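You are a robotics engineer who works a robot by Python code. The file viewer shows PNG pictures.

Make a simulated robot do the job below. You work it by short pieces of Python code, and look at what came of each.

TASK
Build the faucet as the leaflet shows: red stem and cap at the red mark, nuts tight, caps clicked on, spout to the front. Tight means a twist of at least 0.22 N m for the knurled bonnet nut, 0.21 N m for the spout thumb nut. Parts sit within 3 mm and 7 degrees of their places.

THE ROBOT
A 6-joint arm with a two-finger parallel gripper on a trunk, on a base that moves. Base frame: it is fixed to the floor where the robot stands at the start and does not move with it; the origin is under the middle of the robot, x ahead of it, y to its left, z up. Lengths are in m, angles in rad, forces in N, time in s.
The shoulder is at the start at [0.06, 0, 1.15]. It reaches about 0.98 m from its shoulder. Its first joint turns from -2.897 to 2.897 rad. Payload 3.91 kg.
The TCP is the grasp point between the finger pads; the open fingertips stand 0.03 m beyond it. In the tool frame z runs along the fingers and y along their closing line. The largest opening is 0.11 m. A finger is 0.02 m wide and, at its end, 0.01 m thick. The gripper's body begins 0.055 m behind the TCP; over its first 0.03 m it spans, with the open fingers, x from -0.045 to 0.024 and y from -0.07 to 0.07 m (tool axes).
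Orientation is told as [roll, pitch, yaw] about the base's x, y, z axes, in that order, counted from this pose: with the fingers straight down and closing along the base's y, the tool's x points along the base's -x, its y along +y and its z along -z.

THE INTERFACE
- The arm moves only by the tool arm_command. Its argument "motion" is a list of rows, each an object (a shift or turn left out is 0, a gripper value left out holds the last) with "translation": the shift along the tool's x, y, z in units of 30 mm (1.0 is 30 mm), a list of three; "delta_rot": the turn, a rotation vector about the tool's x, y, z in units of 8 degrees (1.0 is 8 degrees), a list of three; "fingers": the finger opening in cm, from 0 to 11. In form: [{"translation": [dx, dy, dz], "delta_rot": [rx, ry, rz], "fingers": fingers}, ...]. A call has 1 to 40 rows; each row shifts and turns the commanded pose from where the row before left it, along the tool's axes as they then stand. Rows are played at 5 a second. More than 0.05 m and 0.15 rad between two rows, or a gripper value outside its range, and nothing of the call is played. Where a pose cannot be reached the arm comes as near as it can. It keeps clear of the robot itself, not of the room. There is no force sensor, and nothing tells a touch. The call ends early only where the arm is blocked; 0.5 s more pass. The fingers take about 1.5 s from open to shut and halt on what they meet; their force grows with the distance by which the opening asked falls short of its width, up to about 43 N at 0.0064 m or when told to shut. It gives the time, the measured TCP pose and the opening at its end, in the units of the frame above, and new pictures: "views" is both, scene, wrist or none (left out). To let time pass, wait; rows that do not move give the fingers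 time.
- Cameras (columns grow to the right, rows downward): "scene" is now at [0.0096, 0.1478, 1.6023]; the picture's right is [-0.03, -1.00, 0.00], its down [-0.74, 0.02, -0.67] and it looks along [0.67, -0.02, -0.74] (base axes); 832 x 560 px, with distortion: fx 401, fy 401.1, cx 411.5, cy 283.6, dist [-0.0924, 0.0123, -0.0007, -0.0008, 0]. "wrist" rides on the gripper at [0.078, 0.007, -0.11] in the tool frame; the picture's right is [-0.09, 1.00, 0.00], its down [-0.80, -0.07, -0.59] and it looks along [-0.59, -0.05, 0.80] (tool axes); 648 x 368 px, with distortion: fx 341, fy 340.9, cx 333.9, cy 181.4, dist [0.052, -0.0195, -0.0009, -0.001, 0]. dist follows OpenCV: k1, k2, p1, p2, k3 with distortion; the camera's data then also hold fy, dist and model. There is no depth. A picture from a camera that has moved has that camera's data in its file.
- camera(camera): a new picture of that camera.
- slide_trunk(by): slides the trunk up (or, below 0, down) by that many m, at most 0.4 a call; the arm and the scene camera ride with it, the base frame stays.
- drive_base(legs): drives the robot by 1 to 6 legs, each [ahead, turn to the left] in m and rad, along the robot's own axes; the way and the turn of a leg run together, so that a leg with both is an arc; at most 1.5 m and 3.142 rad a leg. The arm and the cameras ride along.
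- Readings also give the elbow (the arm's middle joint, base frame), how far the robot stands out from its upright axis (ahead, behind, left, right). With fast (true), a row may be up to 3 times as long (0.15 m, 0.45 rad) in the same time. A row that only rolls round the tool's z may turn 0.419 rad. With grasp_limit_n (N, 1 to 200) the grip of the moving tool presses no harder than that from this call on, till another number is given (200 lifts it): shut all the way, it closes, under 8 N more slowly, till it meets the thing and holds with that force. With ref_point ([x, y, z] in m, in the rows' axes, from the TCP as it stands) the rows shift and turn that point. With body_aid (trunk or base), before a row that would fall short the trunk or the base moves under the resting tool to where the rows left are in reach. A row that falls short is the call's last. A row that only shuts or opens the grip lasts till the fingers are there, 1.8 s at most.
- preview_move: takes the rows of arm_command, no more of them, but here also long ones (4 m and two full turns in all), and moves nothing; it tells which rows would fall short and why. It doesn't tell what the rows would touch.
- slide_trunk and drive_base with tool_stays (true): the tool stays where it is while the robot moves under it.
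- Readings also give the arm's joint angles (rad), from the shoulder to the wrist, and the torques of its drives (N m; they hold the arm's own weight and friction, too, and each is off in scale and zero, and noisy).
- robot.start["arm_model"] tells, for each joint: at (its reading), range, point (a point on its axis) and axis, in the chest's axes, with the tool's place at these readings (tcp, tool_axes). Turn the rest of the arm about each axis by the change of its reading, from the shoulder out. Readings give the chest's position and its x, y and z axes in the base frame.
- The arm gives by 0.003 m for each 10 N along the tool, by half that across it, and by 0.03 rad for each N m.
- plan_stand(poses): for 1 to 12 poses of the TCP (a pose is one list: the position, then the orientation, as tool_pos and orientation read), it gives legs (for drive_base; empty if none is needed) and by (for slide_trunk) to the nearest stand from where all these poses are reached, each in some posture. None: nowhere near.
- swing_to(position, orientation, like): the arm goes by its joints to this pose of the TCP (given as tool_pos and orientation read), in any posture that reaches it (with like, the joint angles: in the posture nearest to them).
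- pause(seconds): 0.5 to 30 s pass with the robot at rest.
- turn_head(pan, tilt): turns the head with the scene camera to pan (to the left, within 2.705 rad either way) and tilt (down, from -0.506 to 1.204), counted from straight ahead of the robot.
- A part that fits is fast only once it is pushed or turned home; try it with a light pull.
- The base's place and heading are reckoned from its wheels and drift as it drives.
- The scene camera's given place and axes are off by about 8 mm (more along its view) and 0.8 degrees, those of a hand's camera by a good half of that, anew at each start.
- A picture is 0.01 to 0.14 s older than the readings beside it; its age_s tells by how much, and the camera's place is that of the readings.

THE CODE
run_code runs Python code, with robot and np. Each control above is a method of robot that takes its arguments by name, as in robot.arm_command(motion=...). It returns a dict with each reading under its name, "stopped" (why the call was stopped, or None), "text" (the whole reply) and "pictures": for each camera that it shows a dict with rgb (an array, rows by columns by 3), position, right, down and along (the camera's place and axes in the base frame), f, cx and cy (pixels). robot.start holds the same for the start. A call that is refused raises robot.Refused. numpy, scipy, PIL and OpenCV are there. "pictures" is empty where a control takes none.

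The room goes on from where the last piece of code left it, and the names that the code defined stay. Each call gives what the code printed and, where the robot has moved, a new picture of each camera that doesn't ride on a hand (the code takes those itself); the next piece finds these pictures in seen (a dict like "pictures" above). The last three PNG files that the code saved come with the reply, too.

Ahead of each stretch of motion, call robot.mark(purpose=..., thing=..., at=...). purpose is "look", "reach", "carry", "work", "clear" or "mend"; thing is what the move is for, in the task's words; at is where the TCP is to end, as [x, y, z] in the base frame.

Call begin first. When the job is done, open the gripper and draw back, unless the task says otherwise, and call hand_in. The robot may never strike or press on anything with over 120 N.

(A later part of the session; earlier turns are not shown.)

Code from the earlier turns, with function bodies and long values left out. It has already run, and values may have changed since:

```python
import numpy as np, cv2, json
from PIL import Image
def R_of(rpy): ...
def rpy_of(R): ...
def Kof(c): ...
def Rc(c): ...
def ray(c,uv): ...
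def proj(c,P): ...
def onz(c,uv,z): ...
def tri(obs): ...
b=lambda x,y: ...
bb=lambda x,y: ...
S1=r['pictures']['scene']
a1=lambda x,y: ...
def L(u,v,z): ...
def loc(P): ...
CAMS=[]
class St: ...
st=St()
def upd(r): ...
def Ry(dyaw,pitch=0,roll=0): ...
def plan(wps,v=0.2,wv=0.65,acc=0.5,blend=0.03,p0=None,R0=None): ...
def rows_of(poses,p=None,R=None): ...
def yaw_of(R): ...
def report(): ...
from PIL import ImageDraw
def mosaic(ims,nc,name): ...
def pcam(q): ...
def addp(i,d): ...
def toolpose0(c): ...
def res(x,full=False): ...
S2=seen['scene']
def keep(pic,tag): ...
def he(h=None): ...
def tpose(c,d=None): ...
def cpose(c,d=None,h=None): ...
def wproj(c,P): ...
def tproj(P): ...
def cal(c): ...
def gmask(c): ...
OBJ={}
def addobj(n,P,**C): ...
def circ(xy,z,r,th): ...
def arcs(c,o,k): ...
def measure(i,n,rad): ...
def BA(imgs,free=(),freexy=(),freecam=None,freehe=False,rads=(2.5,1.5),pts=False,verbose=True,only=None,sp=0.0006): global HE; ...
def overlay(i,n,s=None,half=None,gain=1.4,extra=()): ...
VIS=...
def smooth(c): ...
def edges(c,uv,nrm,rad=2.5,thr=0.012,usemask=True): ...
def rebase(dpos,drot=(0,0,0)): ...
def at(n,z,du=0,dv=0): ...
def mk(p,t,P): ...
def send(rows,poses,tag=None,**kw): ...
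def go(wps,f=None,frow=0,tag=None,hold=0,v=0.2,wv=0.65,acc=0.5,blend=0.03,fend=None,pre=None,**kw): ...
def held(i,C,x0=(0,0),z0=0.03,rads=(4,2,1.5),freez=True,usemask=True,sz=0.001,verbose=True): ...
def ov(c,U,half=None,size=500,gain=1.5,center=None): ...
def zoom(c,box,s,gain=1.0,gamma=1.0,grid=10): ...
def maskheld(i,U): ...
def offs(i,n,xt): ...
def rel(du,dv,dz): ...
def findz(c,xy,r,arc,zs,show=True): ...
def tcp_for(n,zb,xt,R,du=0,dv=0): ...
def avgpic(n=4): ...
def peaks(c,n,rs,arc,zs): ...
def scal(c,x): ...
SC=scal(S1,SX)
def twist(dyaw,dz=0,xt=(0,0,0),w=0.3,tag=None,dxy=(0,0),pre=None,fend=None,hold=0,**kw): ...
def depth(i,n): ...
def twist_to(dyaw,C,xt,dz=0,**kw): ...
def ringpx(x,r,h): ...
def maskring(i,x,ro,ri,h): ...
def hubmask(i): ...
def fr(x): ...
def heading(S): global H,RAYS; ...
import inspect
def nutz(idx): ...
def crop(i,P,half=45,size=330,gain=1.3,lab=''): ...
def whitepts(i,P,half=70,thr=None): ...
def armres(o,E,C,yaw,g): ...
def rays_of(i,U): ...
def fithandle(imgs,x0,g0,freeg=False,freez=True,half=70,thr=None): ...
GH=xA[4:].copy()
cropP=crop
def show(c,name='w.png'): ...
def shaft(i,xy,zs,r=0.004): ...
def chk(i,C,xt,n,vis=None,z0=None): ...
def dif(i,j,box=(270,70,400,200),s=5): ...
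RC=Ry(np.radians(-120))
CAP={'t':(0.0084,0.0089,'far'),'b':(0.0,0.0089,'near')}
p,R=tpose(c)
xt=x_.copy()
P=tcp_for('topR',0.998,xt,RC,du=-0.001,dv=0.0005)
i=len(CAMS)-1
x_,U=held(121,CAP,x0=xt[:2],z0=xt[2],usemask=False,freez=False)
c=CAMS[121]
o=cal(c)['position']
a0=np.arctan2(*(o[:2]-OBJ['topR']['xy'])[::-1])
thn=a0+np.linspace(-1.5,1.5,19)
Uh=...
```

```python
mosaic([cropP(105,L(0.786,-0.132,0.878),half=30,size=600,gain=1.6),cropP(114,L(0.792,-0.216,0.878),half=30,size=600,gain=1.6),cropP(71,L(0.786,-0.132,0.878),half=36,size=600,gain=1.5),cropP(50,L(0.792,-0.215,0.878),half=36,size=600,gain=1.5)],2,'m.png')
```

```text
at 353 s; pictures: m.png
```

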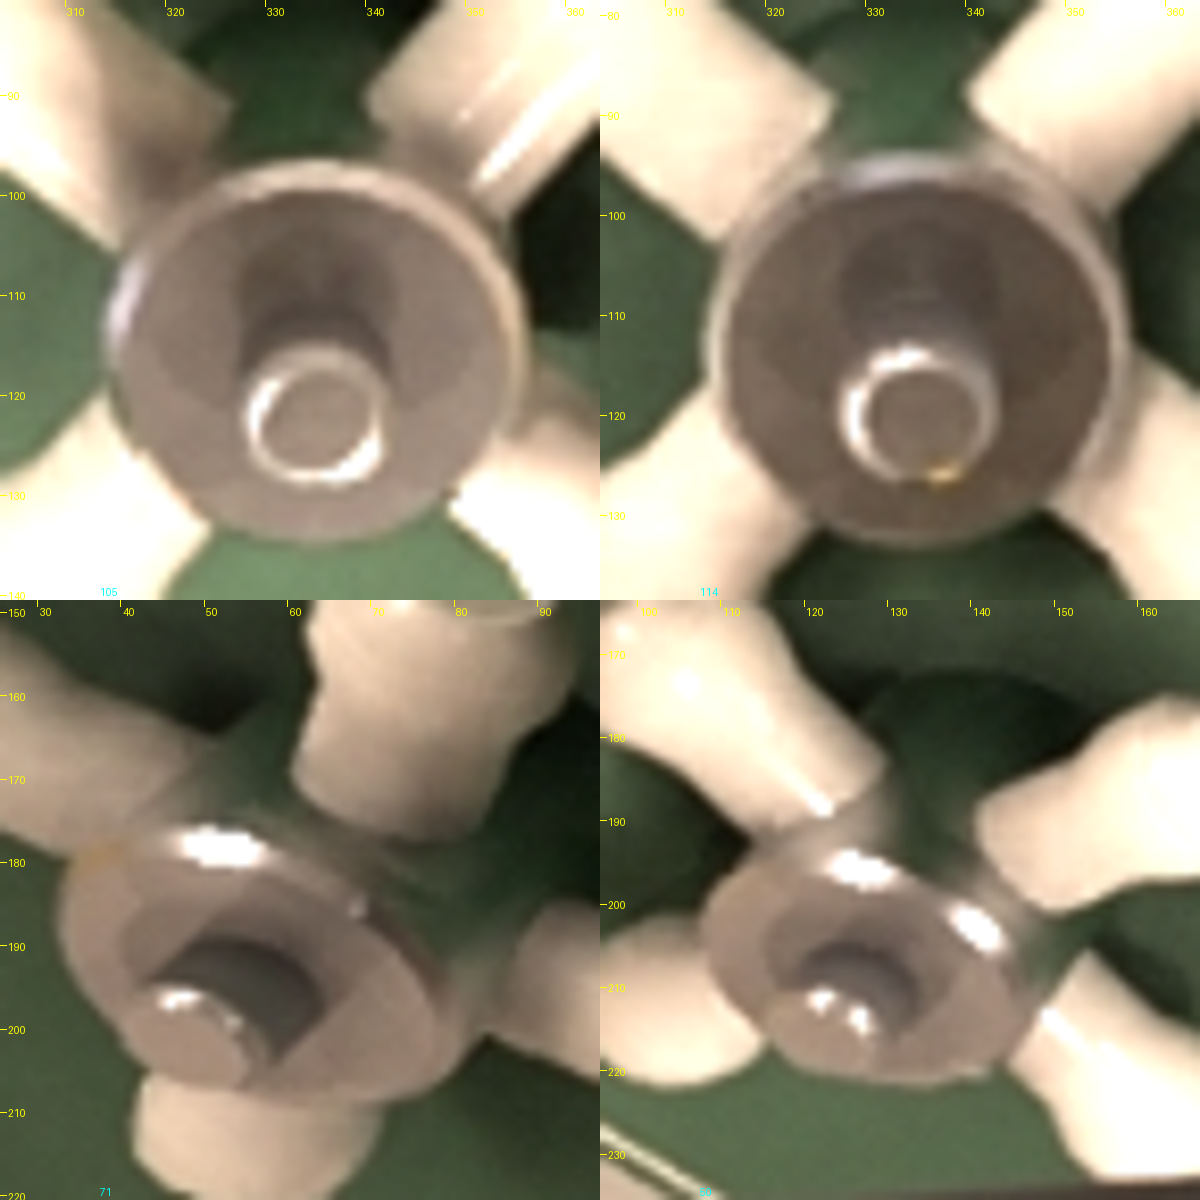

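```python
Pf,e=tri([(cal(CAMS[105]),(334.9,116.8)),(cal(CAMS[71]),(55.3,194.8)),(cal(CAMS[9]),(78.5,113))]);print('flat',loc(Pf),e)
Ps,e=tri([(cal(CAMS[105]),(335.2,122.3)),(cal(CAMS[71]),(48.6,201.8)),(cal(CAMS[9]),(73.8,117))]);print('stud',loc(Ps),e)
cc=cal(CAMS[114])
for zf in (0.8825,0.8835):
    Q=np.array([loc(onz(cc,np.array(u,float),zf)) for u in [(334.5,97.2),(335.3,132.4),(316.5,115),(354.3,112.5)]])
    print(zf,Q.mean(0),np.linalg.norm(Q[0]-Q[1])/2,np.linalg.norm(Q[2]-Q[3])/2,(Q[0]+Q[1])/2)
print('stud114',loc(onz(cc,np.array([335.5,120.8]),Ps[2])))
# in the hover picture
cc=cal(CAMS[121]);p,R=tpose(CAMS[121])
for zf in (0.980,0.981,0.982):
    E=onz(cc,np.array([335.3,103.6]),zf);d=(cc['position']-E)*[1,1,0];d/=np.linalg.norm(d)
    C=E-d*0.0098;print(zf,loc(C),'need',np.round(loc(C-(p+R@xt))[:2]*1000,2))
```

```text
flat [ 0.7864 -0.1313  0.8847] [array([-0.8, -0.9]), array([-0.1, -0.5]), array([-0.7,  0.2])]
stud [ 0.7866 -0.1313  0.8907] [array([-0.7, -1.2]), array([-1.5,  0.2]), array([-0.4, -0.4])]
0.8825 [ 0.7926 -0.2169  0.8825] 0.010003568535994042 0.009907726832340868 [ 0.7927 -0.2174  0.8825]
0.8835 [ 0.7923 -0.2165  0.8835] 0.009942841045349916 0.009847581156690197 [ 0.7925 -0.2169  0.8835]
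stud114 [ 0.7924 -0.2164  0.8907]
0.98 [0.593  0.1541 0.98  ] need [-1.47 -3.03]
0.981 [0.5933 0.1545 0.981 ] need [-1.22 -2.66]
0.982 [0.5935 0.1549 0.982 ] need [-0.97 -2.29]
at 353 s; pictures: none, as the robot has not moved
```

```python
P=rel(-0.001,-0.0021,-0.012)
mk('carry','red cap',P)
c=go([(rel(-0.001,-0.0021,-0.003),None),(P,None)],v=0.02,blend=0.002,tag='rcDown')
i=len(CAMS)-1
x_,U=chk(i,CAP,xt,'topR',vis=['stud']); show(c); dif(121,i,box=(295,70,375,165),s=8)
```

```text
t=354.2 loc [0.5927 0.156  1.019 ] yaw -2.097 err mm [ 0.3  0.9 -0.5] rot mrad [-0.7  2.7 -2.6] w 0.0167 stopped None 
   q [-0.405  0.426  0.     2.075  0.     0.644  2.501] tq [  0.27 -16.41   0.49  -7.29   0.18  -0.25   0.17]
   cam# 122
edge med px 0.41 n=15
 img 122 rcDown tcp [0.5935 0.1551 1.019 ] dp [-0.07 -0.16  0.02] [-0.  0. -0.] true-cmd [ 1.12 -0.02 -0.45] [-0.2  3.  -3. ]
held (tool mm) [-1.46 -0.09 33.45] n 70 res 0.18
to topR need mm [0.99 1.62] point z 0.9856
at 354 s; pictures: scene, w.png, z.png
```

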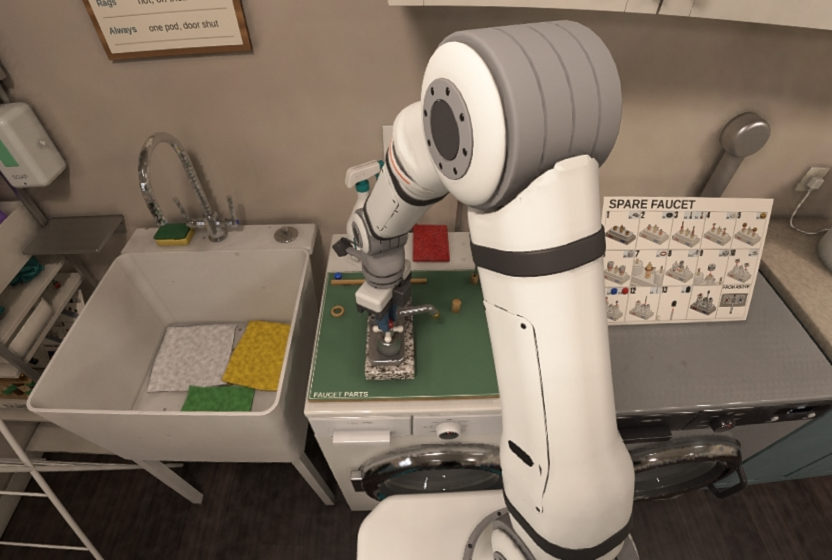

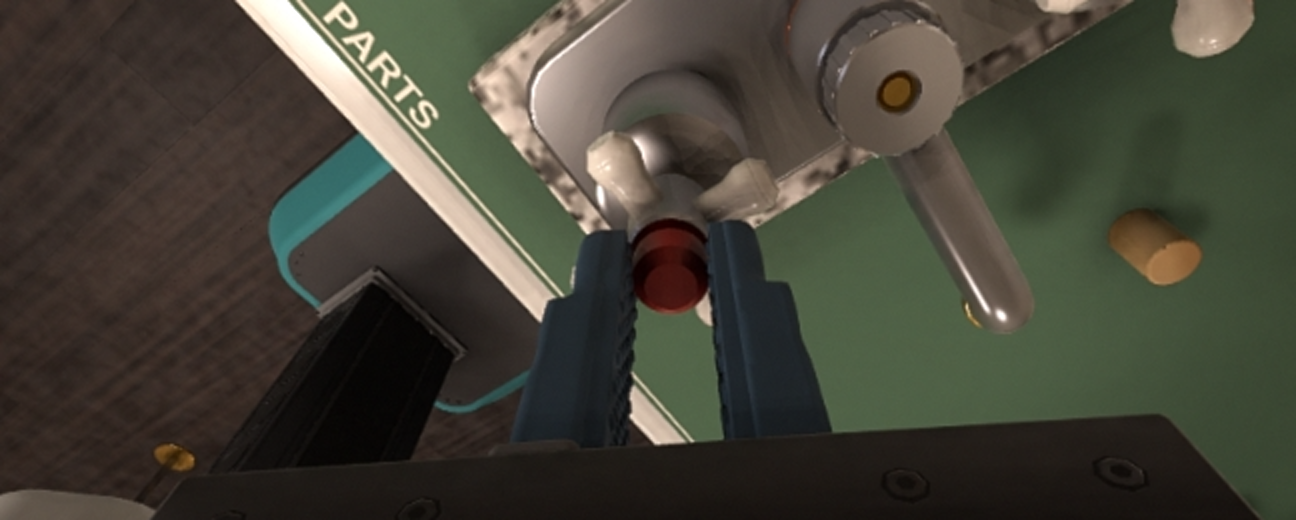

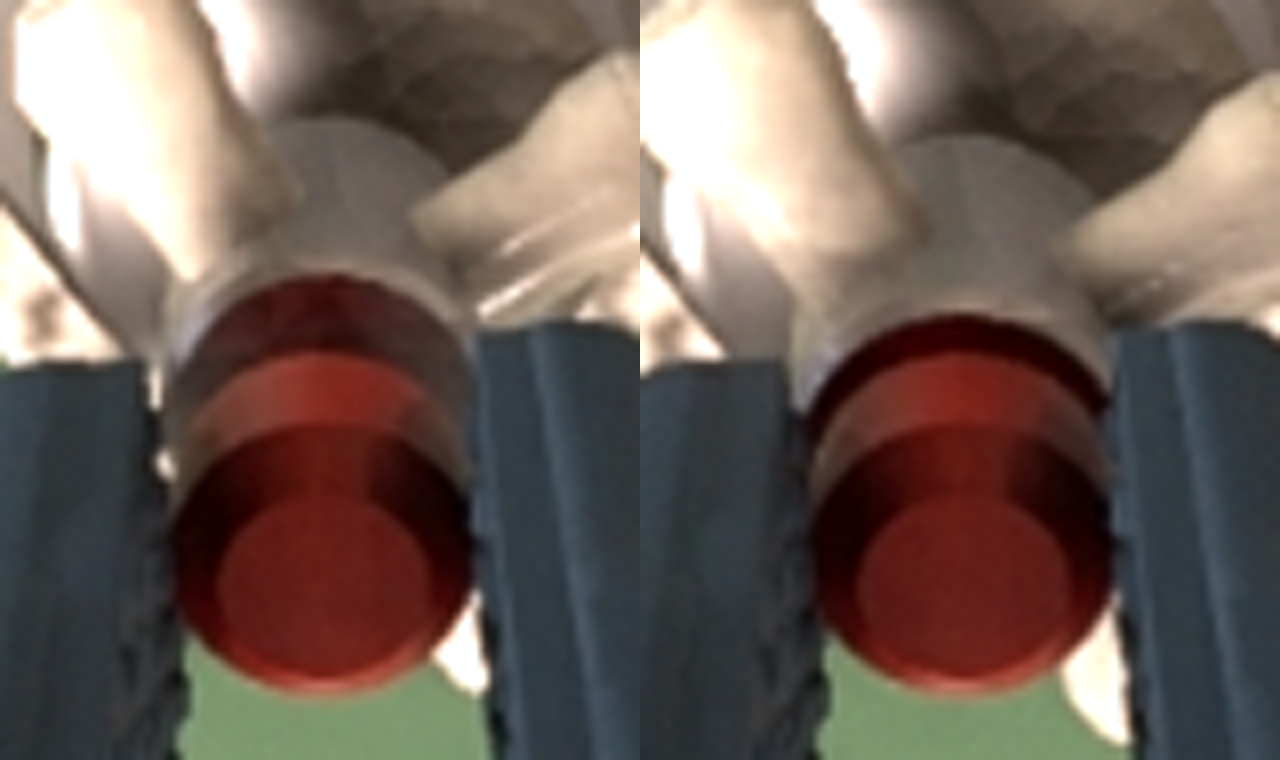

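```python
cc=cal(CAMS[122]);p,R=tpose(CAMS[122])
E=onz(cc,np.array([335.0,109.3]),0.9822);d=(cc['position']-E)*[1,1,0];d/=np.linalg.norm(d)
C=E-d*0.00987;need=loc(C-(p+R@xt));print(loc(C),need*1000)
P=rel(0.5*need[0],0.5*need[1],-0.0100)
mk('work','red cap',tcp_for('topR',0.982,xt,RC))
c=go([(P,None)],v=0.015,tag='rcPress',grasp_limit_n=45,pre=0)
i=len(CAMS)-1
x_,U=chk(i,CAP,xt,'topR',vis=['stud']); dif(122,i,box=(295,70,375,165),s=8)
```

```text
[0.5926 0.1533 0.9822] [-0.0126 -0.4511 -3.3503]
t=355.8 loc [0.5939 0.1557 1.0168] yaw -2.097 err mm [1.4 0.8 7.3] rot mrad [ 4.3 -2.5 -2.6] w 0.0168 stopped None 
   q [-0.405  0.433  0.     2.075  0.002  0.632  2.498] tq [ 1.68 -6.51  0.78 -2.23 -0.06 -0.55  0.11]
   cam# 123
edge med px 0.10 n=18
 img 123 rcPress tcp [0.5944 0.1562 1.0166] dp [ 0.21  0.14 -0.08] [ 0. -0.  0.] true-cmd [1.97 1.34 7.11] [ 2.2 -2.1 -2.4]
held (tool mm) [-1.63 -0.11 33.58] n 71 res 0.16
to topR need mm [-0.03  0.42] point z 0.9831
at 356 s; pictures: scene, z.png
```

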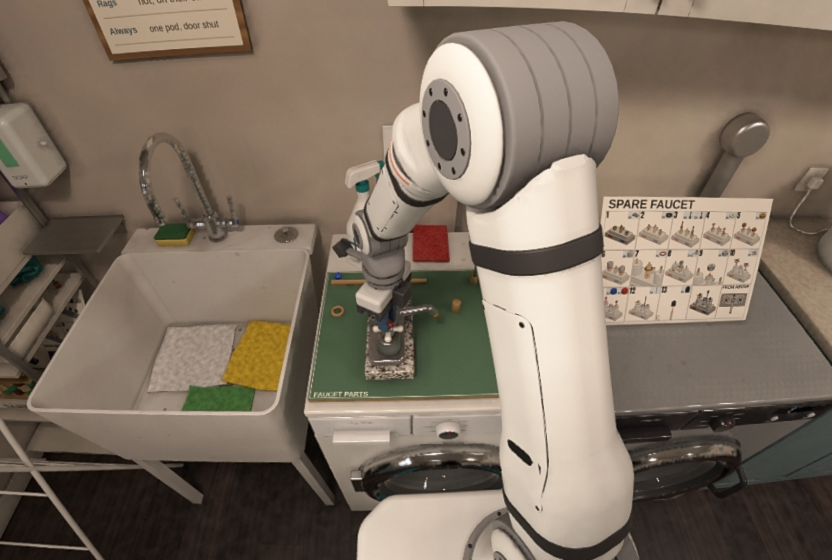

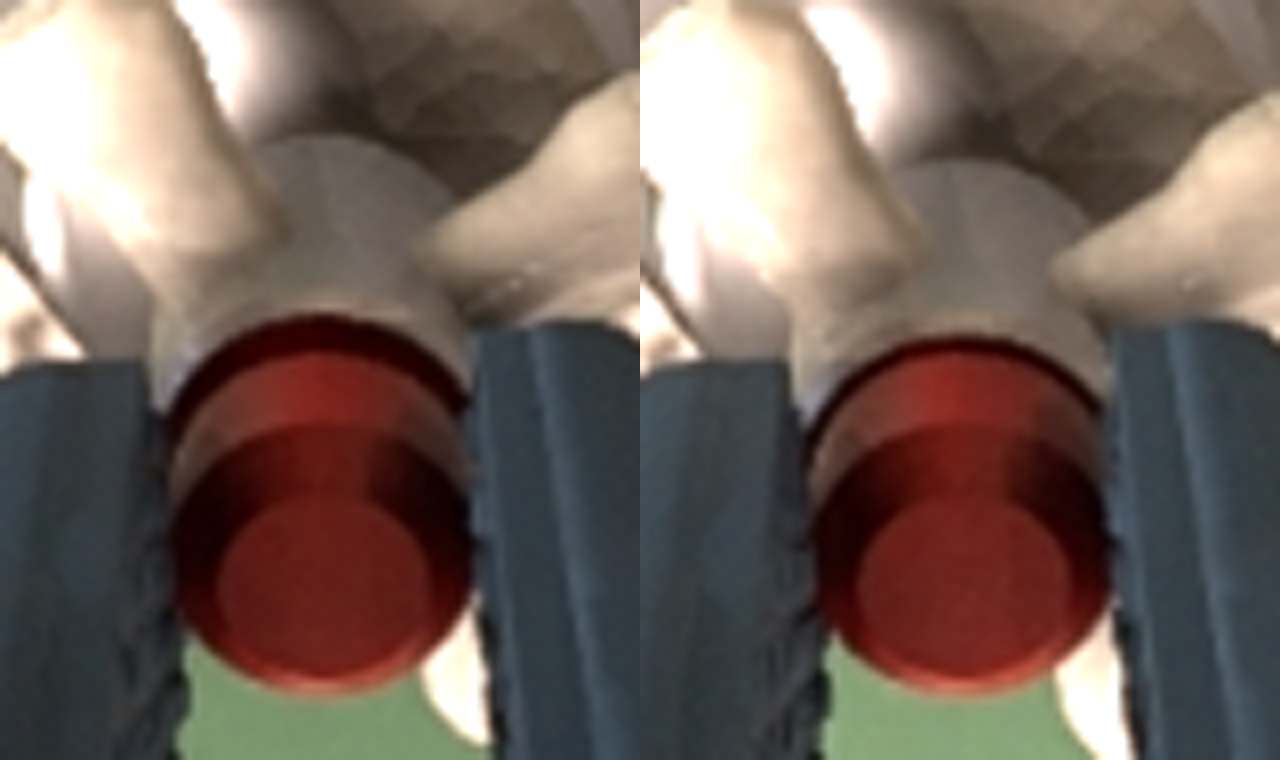

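```python
P=rel(0,0,0.0115)
mk('work','red cap',P)
c=go([(P,None)],v=0.02,tag='rcPull')
i=len(CAMS)-1
x_,U=chk(i,CAP,xt,'topR',vis=['stud']); dif(123,i,box=(295,50,375,165),s=8)
```

```text
t=357.5 loc [0.5923 0.1552 1.0183] yaw -2.098 err mm [-0.1  0.3 -2.7] rot mrad [ 0.1  2.2 -3.6] w 0.0168 stopped None 
   q [-0.403  0.426  0.     2.075  0.005  0.642  2.494] tq [  0.98 -17.76   0.53  -6.29  -0.11   0.1    0.18]
   cam# 124
edge med px 0.48 n=17
 img 124 rcPull tcp [0.5939 0.1557 1.0186] dp [ 0.37 -0.2   0.11] [-0.  -0.1 -0. ] true-cmd [ 1.46  0.83 -2.41] [ 0.7  2.2 -3.4]
held (tool mm) [-1.66 -0.11 33.66] n 68 res 0.16
to topR need mm [0.62 0.97] point z 0.9851
at 357 s; pictures: scene, z.png
```

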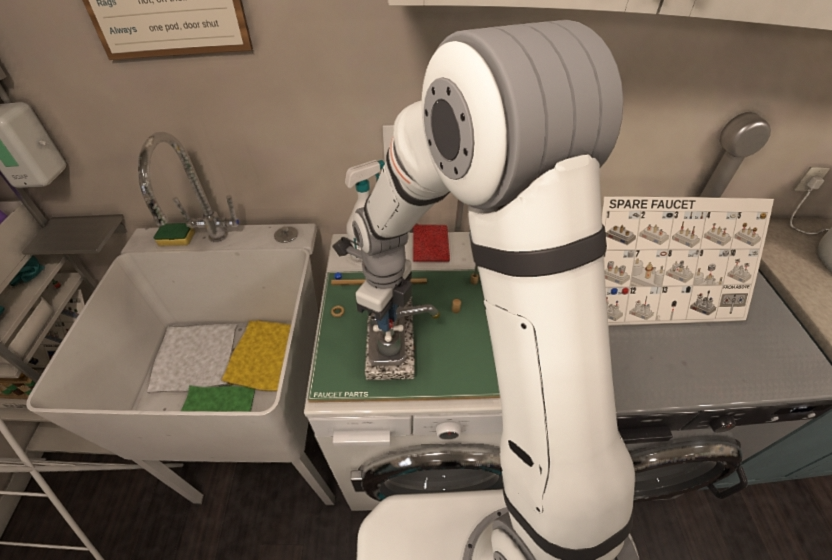

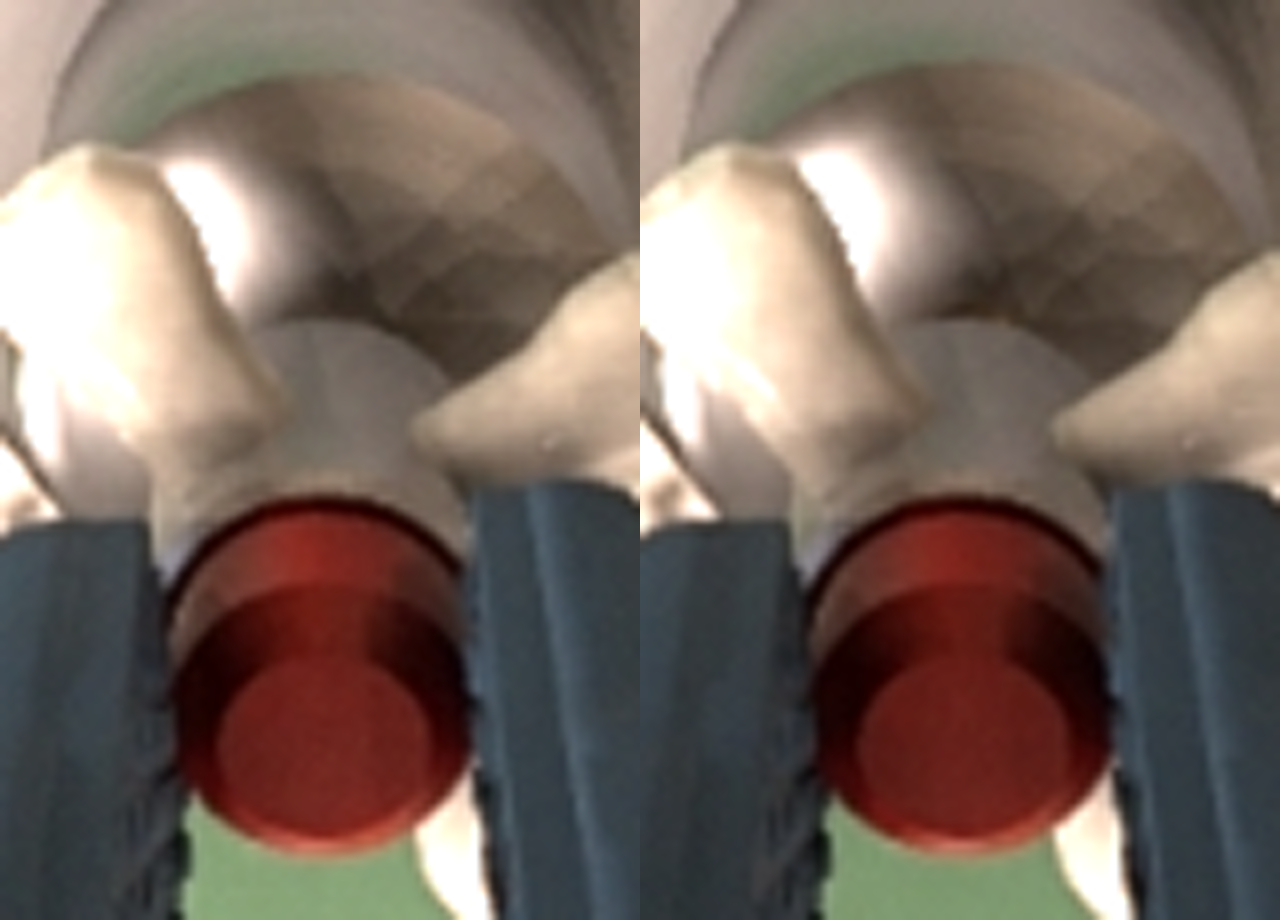

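```python
bc=at('bluecap',0.865)
info=[]
for i,c in enumerate(CAMS):
    u=wproj(c,bc[None])[0];cc=cal(c);d=np.linalg.norm(bc-cc['position'])
    if (bc-cc['position'])@cc['along']>0.05 and 15<u[0]<633 and 10<u[1]<225: info.append((i,np.round(u),round(d,3)))
print(info)
info.sort(key=lambda t:t[2])
mosaic([cropP(i,bc,half=70,size=420) for i,u,d in info[:6]],3,'m.png')
cc=cal(CAMS[120])
for z in (0.866,0.871,0.875): print(z,[loc(onz(cc,b(*p),z))[:2] for p in [(817,0),(897,0),(1020,420),(1073,417)]])
Sn=seen['scene']['rgb']; Image.fromarray(cv2.resize(Sn[140:330,300:480],None,fx=5,fy=5,interpolation=cv2.INTER_CUBIC)).save('z.png')
```

```text
[(0, array([552., 169.]), np.float64(0.712)), (1, array([498., 220.]), np.float64(0.556)), (9, array([502., 209.]), np.float64(0.43)), (10, array([619., 221.]), np.float64(0.376)), (20, array([465., 202.]), np.float64(0.351)), (21, array([466., 209.]), np.float64(0.347)), (22, array([472., 221.]), np.float64(0.334)), (30, array([79., 57.]), np.float64(0.327)), (31, array([75., 58.]), np.float64(0.323)), (32, array([31., 77.]), np.float64(0.29)), (33, array([192.,  18.]), np.float64(0.153)), (34, array([188.,  16.]), np.float64(0.153)), (65, array([529., 134.]), np.float64(0.351)), (66, array([573., 177.]), np.float64(0.305)), (68, array([626., 189.]), np.float64(0.614)), (84, array([ 21., 130.]), np.float64(0.217)), (123, array([329., 184.]), np.float64(0.342)), (124, array([314., 217.]), np.float64(0.343))]
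0.866 [array([0.8159, 0.2598]), array([0.8277, 0.2513]), array([0.8135, 0.1367]), array([0.8254, 0.1297])]
0.871 [array([0.8155, 0.261 ]), array([0.827 , 0.2528]), array([0.8133, 0.1423]), array([0.8247, 0.1355])]
0.875 [array([0.8152, 0.262 ]), array([0.8263, 0.254 ]), array([0.813 , 0.1468]), array([0.8241, 0.1402])]
at 357 s; pictures: m.png, z.png
```

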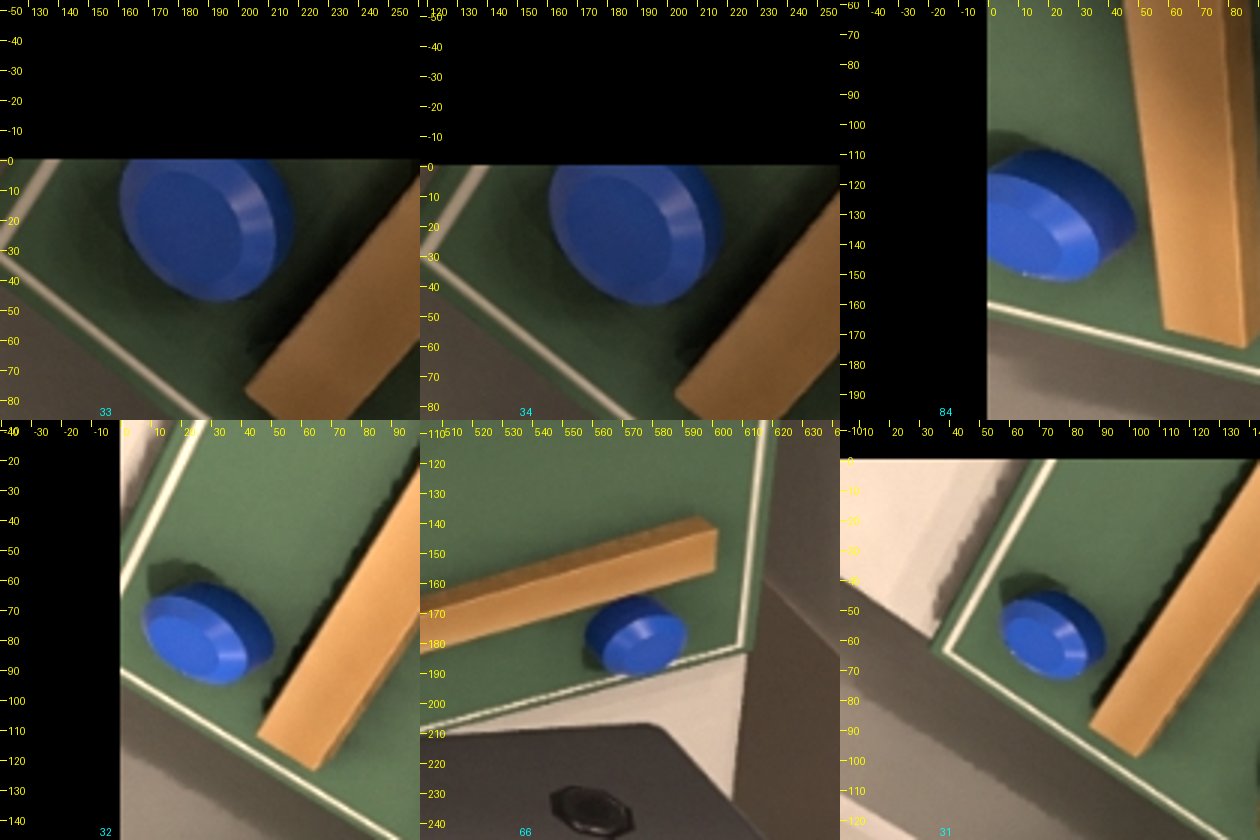

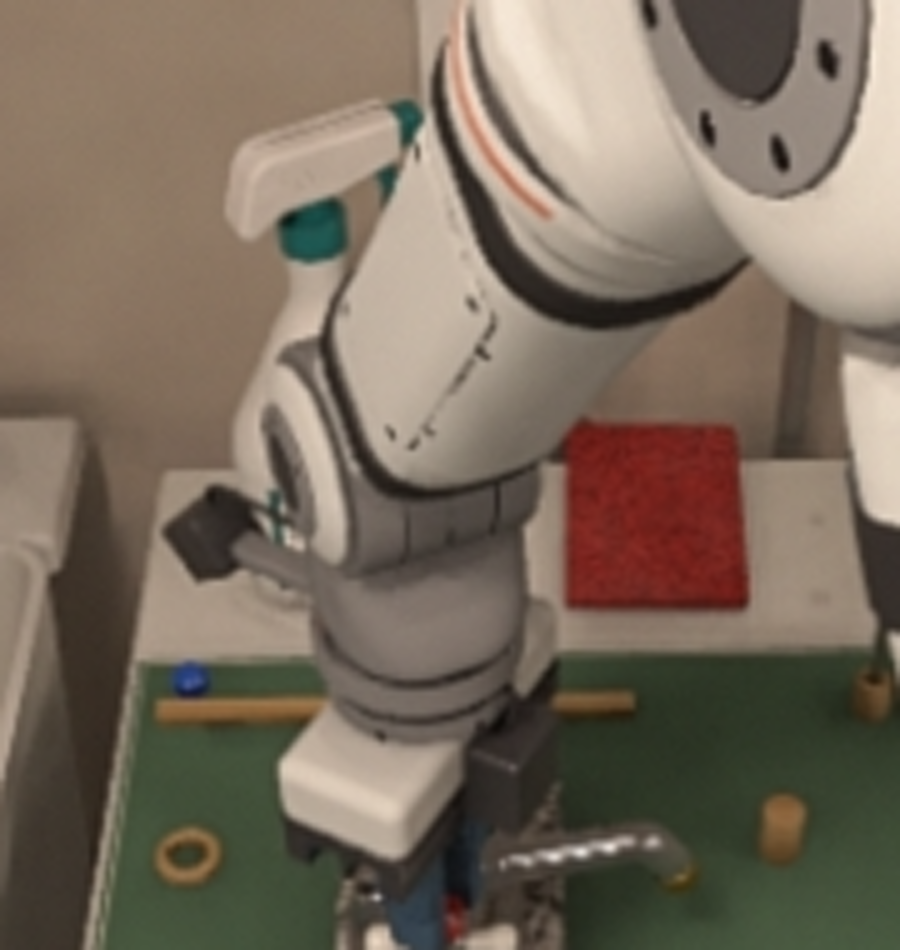

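```python
for i in (33,34,84): p,R=tpose(CAMS[i]); print(i,loc(p),np.degrees(yaw_of(R)))
bt=L(0.925,0.22,0.89)
info=[]
for i,c in enumerate(CAMS):
    u=wproj(c,bt[None])[0];cc=cal(c);d=np.linalg.norm(bt-cc['position'])
    if (bt-cc['position'])@cc['along']>0.05 and 15<u[0]<633 and 10<u[1]<225: info.append((i,np.round(u),round(d,3)))
print(info)
ims=[]
for i in (0,65,95,30):
    im=Image.fromarray(cv2.resize(CAMS[i]['rgb'][:260],None,fx=1.0,fy=1.0)); d=ImageDraw.Draw(im)
    for z,col in ((0.861,'yellow'),(0.95,'red')):
        for uu in (0.888,):
            Uv=wproj(CAMS[i],np.array([L(uu,v,z) for v in np.linspace(0.217,0.357,8)]))
            for q_ in Uv: d.ellipse([q_[0]-2,q_[1]-2,q_[0]+2,q_[1]+2],fill=col)
    ims.append(im)
mosaic(ims,2,'m.png')
for i,px in [(116,[(1165,415),(1205,385),(1260,368)]),(95,[(128,388),(90,330),(30,280)])]:
    print(i,[loc(onz(cal(CAMS[i]),b(*p),0.86))[:2] for p in px])
```

```text
33 [0.7715 0.2819 0.8942] 140.22664192572554
34 [0.7702 0.2817 0.8943] 140.20452475591762
84 [0.7083 0.2372 0.8977] 114.4667031156111
[(0, array([508., 216.]), np.float64(0.713)), (25, array([ 37., 217.]), np.float64(0.461)), (37, array([264.,  59.]), np.float64(0.244)), (39, array([630., 208.]), np.float64(0.318))]
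116 [array([0.891, 0.198]), array([0.8869, 0.2201]), array([0.8965, 0.2417])]
95 [array([0.9051, 0.2439]), array([0.9028, 0.213 ]), array([0.9114, 0.1883])]
at 357 s; pictures: m.png
```

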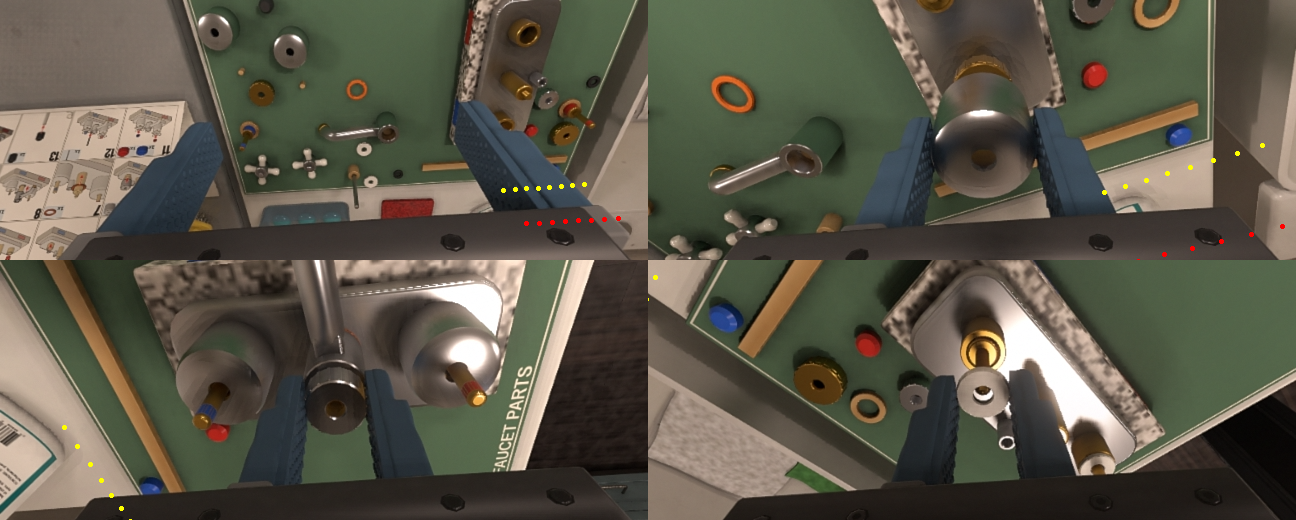

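```python
ims=[]
for i in (37,116,118,95):
    im=Image.fromarray(CAMS[i]['rgb'][:260]); d=ImageDraw.Draw(im)
    for z,col in ((0.861,'yellow'),(0.90,'orange'),(0.95,'red')):
        Pq=np.array([L(0.888,v,z) for v in np.linspace(0.157,0.357,11)])
        cc=cal(CAMS[i]); ok=((Pq-cc['position'])@cc['along'])/np.linalg.norm(Pq-cc['position'],axis=1)>0.55
        if ok.any():
            for q_ in wproj(CAMS[i],Pq[ok]): d.ellipse([q_[0]-2,q_[1]-2,q_[0]+2,q_[1]+2],fill=col)
    ims.append(im)
mosaic(ims,2,'m.png')
print(loc(tpose(CAMS[37])[0]),np.degrees(yaw_of(tpose(CAMS[37])[1])),loc(cal(CAMS[37])['position']))
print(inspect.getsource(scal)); print(type(SC),type(S1),type(S2))
```

```text
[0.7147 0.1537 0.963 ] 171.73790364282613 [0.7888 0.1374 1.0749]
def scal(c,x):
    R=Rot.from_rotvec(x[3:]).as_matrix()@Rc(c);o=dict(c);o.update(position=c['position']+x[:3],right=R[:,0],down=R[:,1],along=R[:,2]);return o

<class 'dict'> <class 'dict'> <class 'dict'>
at 357 s; pictures: m.png
```

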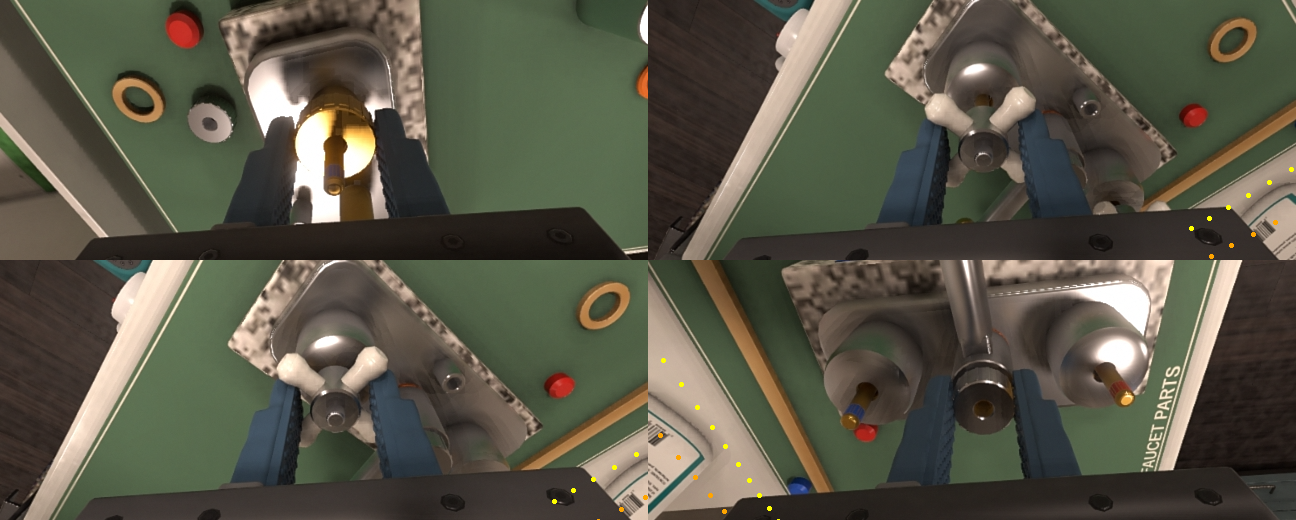

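```python
mk('clear','red cap',rel(0,0,0.03))
go([(rel(0,0,-0.0055),None)],v=0.02,fend=3.0)
RC2=Ry(np.radians(-4))
xt0=np.array([-0.001,-0.0003,0.034])
Ph=tcp_for('bluecap',0.861+0.03,xt0,RC2)
mk('reach','blue cap',tcp_for('bluecap',0.861,xt0,RC2))
c=go([(rel(0,0,0.032),None),(np.r_[Ph[:2],1.04]-L(0.012,0.005,0),RC2),(Ph,RC2)],tag='hoverBC',blend=0.025)
show(c)
i=len(CAMS)-1; VIS[i]=['bluecap']; BA([i],rads=(5,2.5,1.5)); offs(i,'bluecap',xt0)
mosaic([overlay(i,'bluecap',450)],1,'m.png')
```

```text
t=359.2 loc [0.594  0.1559 1.0153] yaw -2.098 err mm [ 1.6  1.  -0.2] rot mrad [ 1.4  0.4 -3.6] w 0.0296 stopped None 
   q [-0.405  0.435  0.     2.079  0.003  0.627  2.496] tq [  0.26 -16.9    0.71  -6.93   0.12  -0.31   0.18]
t=364.1 loc [0.8439 0.2879 0.9216] yaw -0.069 err mm [ 1.7  0.9 -3.4] rot mrad [0.1 2.  0.8] w 0.0296 stopped None 
   q [-0.436  1.201  0.     0.838  0.002  1.107  0.504] tq [ -0.03 -29.92   0.9   -9.03   0.19  -0.39   0.24]
   cam# 125
edge med px 0.12 n=51
 img 125 hoverBC tcp [0.8442 0.2874 0.9214] dp [-0.39 -0.35  0.22] [-0.1  0.1  0. ] true-cmd [ 2.07  0.52 -3.61] [-0.4  3.3 -0.4]
to bluecap need mm [-1.96 -0.51] point z 0.8874
at 364 s; pictures: scene, w.png, m.png
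```

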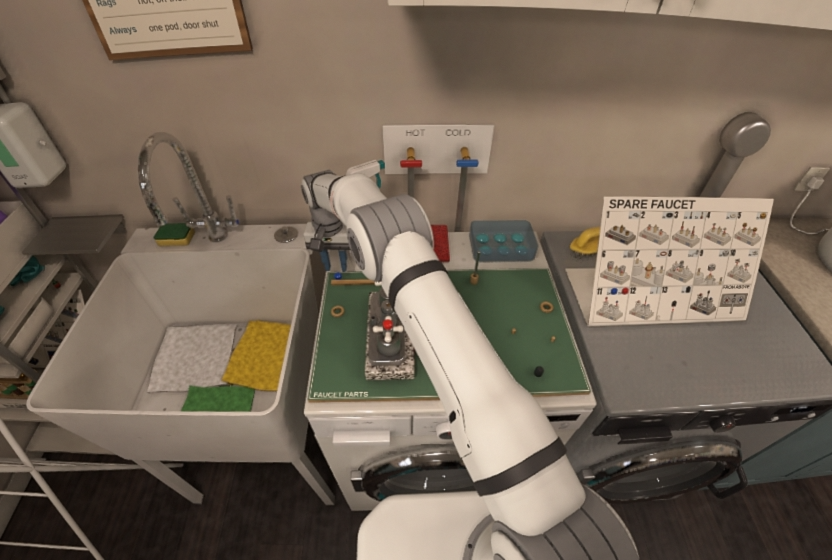

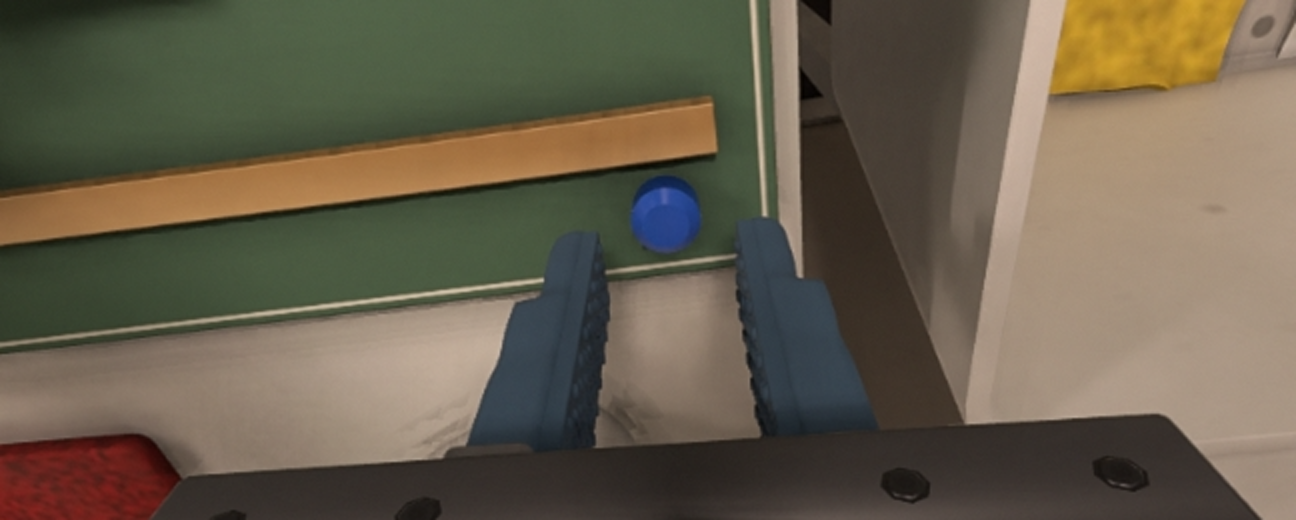

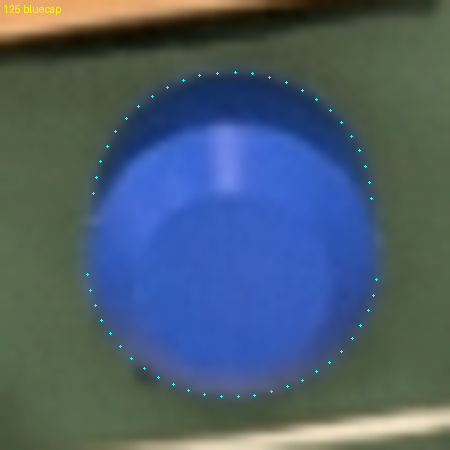

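```python
P=rel(-0.0013,-0.0004,-0.0292)
mk('reach','blue cap',P)
c=go([(P,None)],v=0.05,tag='atBC')
show(c)
i=len(CAMS)-1; VIS[i]=['bluecap']; BA([i],rads=(4,2.5,1.5)); offs(i,'bluecap',xt0)
```

```text
t=365.4 loc [0.8424 0.2862 0.8941] yaw -0.069 err mm [ 1.5 -0.3 -1.7] rot mrad [0.1 2.  0.8] w 0.0296 stopped None 
   q [-0.436  1.232  0.     0.846  0.002  1.066  0.504] tq [  0.41 -30.58   0.72  -8.77   0.17  -0.36   0.17]
   cam# 126
edge med px 0.13 n=60
 img 126 atBC tcp [0.8427 0.2861 0.8944] dp [-0.38 -0.2   0.48] [-0.  0.  0.] true-cmd [ 1.84 -0.45 -1.4 ] [ 0.2  2.  -0. ]
to bluecap need mm [-0.47  0.85] point z 0.8604
at 365 s; pictures: scene, w.png
```

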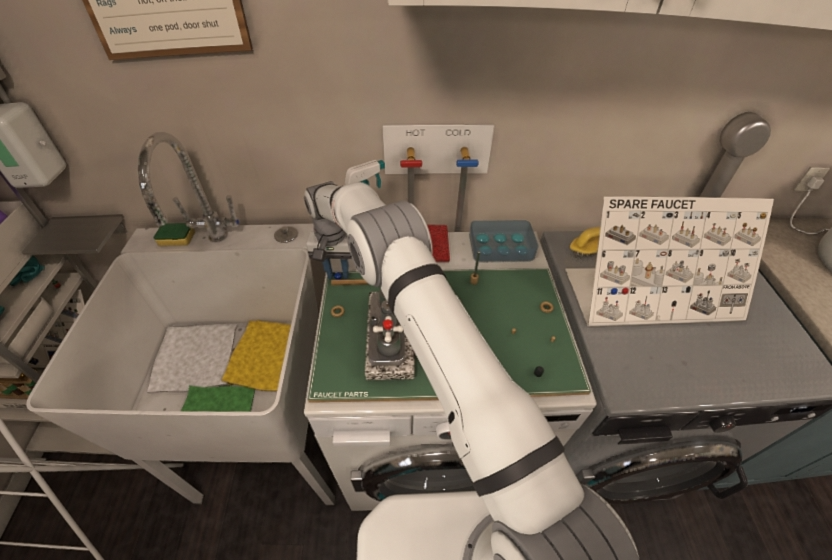

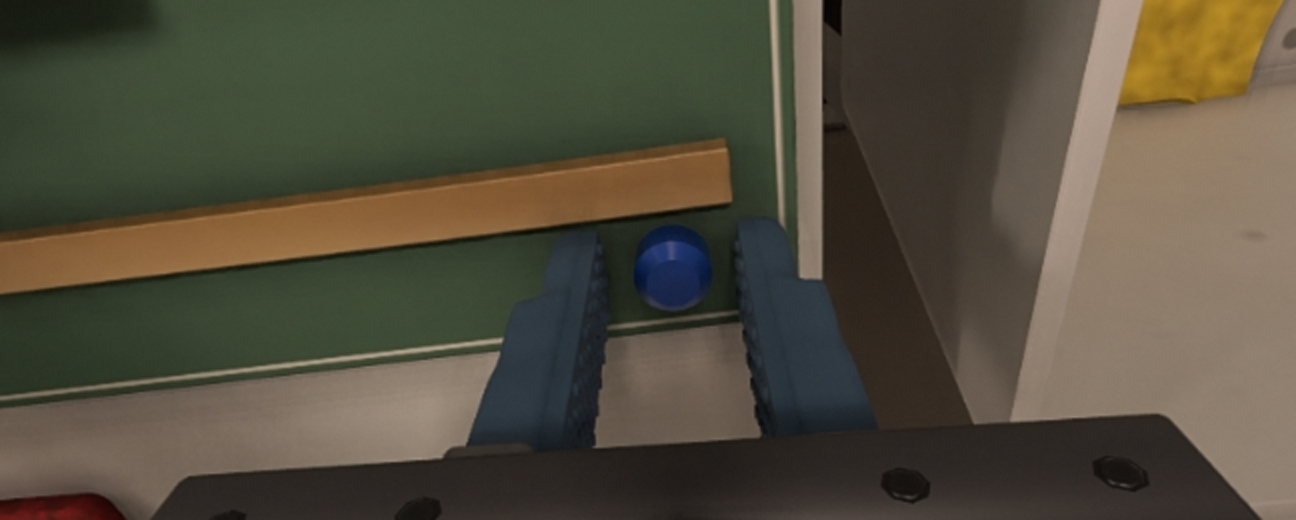

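```python
c=go([],fend=0,grasp_limit_n=25,tag='gripBC')
i=len(CAMS)-1; CAMS[i]['dp']=CAMS[i-1]['dp'].copy()
x_,U=held(i,CAP,x0=(-0.0005,-0.0001),z0=0.033,usemask=False,freez=False)
if 0.015<st.w<0.019:
    xt=x_.copy()
    P=tcp_for('topB',0.998,xt,RC2,du=-0.001,dv=-0.0005)
    mk('carry','blue cap',tcp_for('topB',0.982,xt,RC2))
    c=go([(np.r_[st.cp[:2],1.045]-L(0.008,0,0),None),(P+[0,0,0.016],RC2),(P,RC2)],tag='bcOver',blend=0.04)
    show(c); i=len(CAMS)-1
    x_,U=chk(i,CAP,xt,'topB',vis=['ring'])
    mosaic([ov(c,U,34,600,1.8),zoom(c,(301,78,369,146),600/68,1.8)],2,'m.png')
```

```text
t=366.6 loc [0.8421 0.2862 0.8939] yaw -0.071 err mm [ 1.2 -0.3 -1.9] rot mrad [ 0.1  2.  -1.2] w 0.0167 stopped None 
   q [-0.436  1.232  0.     0.846  0.002  1.066  0.504] tq [  0.23 -30.68   0.63  -8.91   0.16  -0.26   0.18]
   cam# 127
held (tool mm) [-1.8  -0.05 33.  ] n 72 res 0.31
t=369.5 loc [0.7103 0.1542 1.0288] yaw -0.069 err mm [-1.   0.7 -2.2] rot mrad [0.1 2.  0.8] w 0.0167 stopped None 
   q [-0.319  0.616  0.     1.691  0.002  0.84   0.387] tq [  0.03 -21.7    0.55  -8.12   0.15  -0.25   0.22]
   cam# 128
edge med px 0.10 n=41
 img 128 bcOver tcp [0.712  0.154  1.0289] dp [ 0.96 -0.46  0.04] [-0.2 -0.4 -0.4] true-cmd [ 0.6   0.51 -2.05] [-0.3  2.1 -0.1]
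held (tool mm) [-1.16 -0.07 32.37] n 71 res 0.17
to topB need mm [0.46 0.  ] point z 0.9959
at 369 s; pictures: scene, w.png, m.png
```

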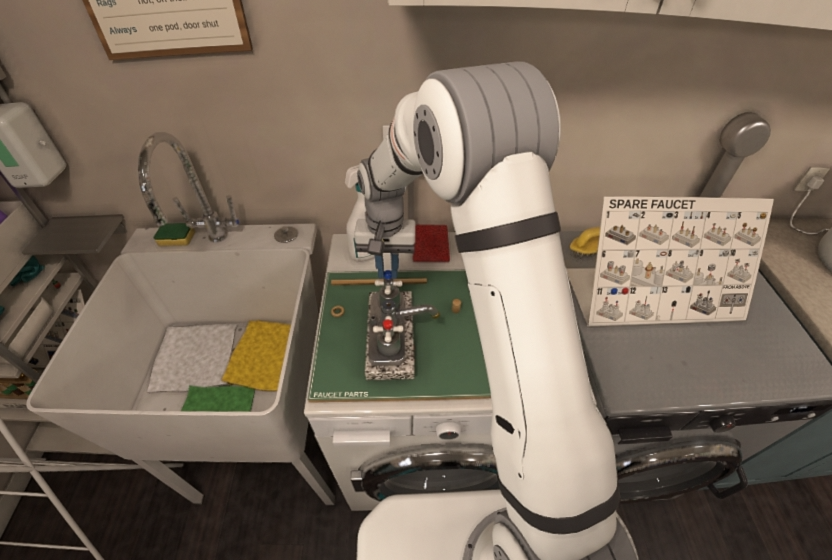

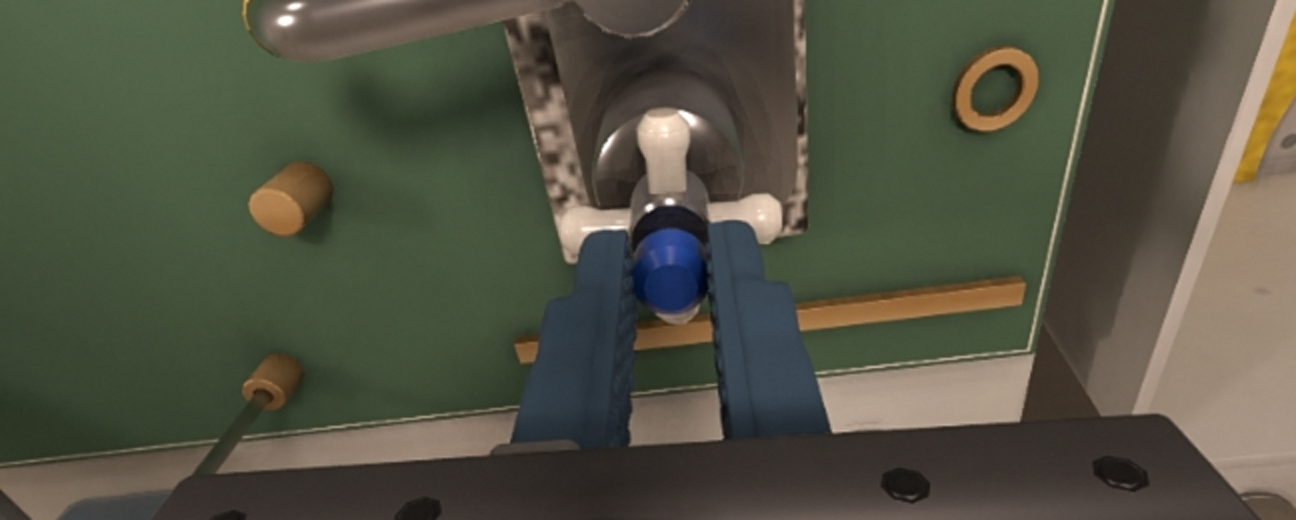

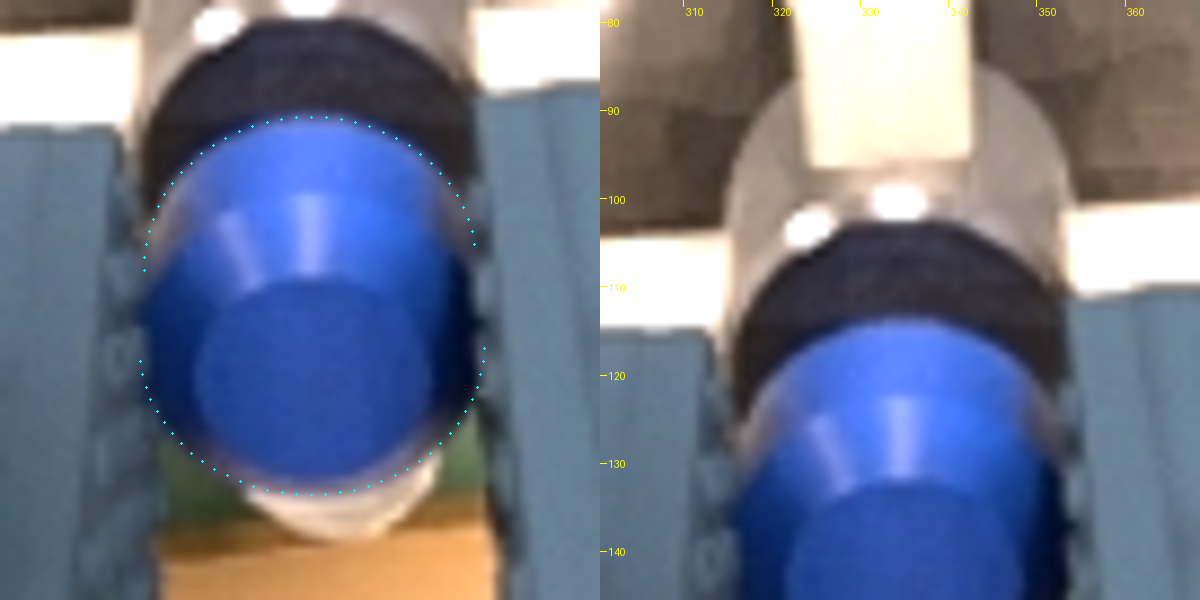

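```python
xt=np.array([-0.0015,-0.00007,0.033])
def hubneed(i,uv,zf=0.9825):
    cc=cal(CAMS[i]);p,R=tpose(CAMS[i])
    E=onz(cc,np.array(uv),zf);d=(cc['position']-E)*[1,1,0];d/=np.linalg.norm(d)
    C=E-d*0.00987;need=loc(C-(p+R@xt));print(loc(C),need*1000);return need
need=hubneed(128,(334.4,102.4))
P=rel(need[0]*0.8,need[1]*0.8,-0.012)
mk('carry','blue cap',P)
c=go([(rel(need[0]*0.8,need[1]*0.8,-0.003),None),(P,None)],v=0.02,blend=0.002,tag='bcDown')
i=len(CAMS)-1
x_,U=chk(i,CAP,xt,'topB',vis=['ring']); dif(128,i,box=(295,70,375,165),s=8)
```

```text
[0.7146 0.1537 0.9825] [  1.2257  -0.1199 -13.4444]
t=370.9 loc [0.7133 0.1536 1.0167] yaw -0.071 err mm [ 0.9  0.2 -2.3] rot mrad [ 0.1  2.  -1.2] w 0.0167 stopped None 
   q [-0.318  0.637  0.     1.691  0.002  0.817  0.386] tq [  0.   -21.62   0.59  -8.2    0.07  -0.36   0.21]
   cam# 129
edge med px 0.13 n=43
 img 129 bcDown tcp [0.7136 0.1536 1.0174] dp [ 0.17 -0.15 -0.1 ] [-0.1 -0.1 -0.1] true-cmd [ 1.26  0.2  -1.63] [-0.8  2.1 -1. ]
held (tool mm) [-1.21 -0.08 32.37] n 69 res 0.17
to topB need mm [-0.87  0.42] point z 0.9844
at 371 s; pictures: scene, z.png
```

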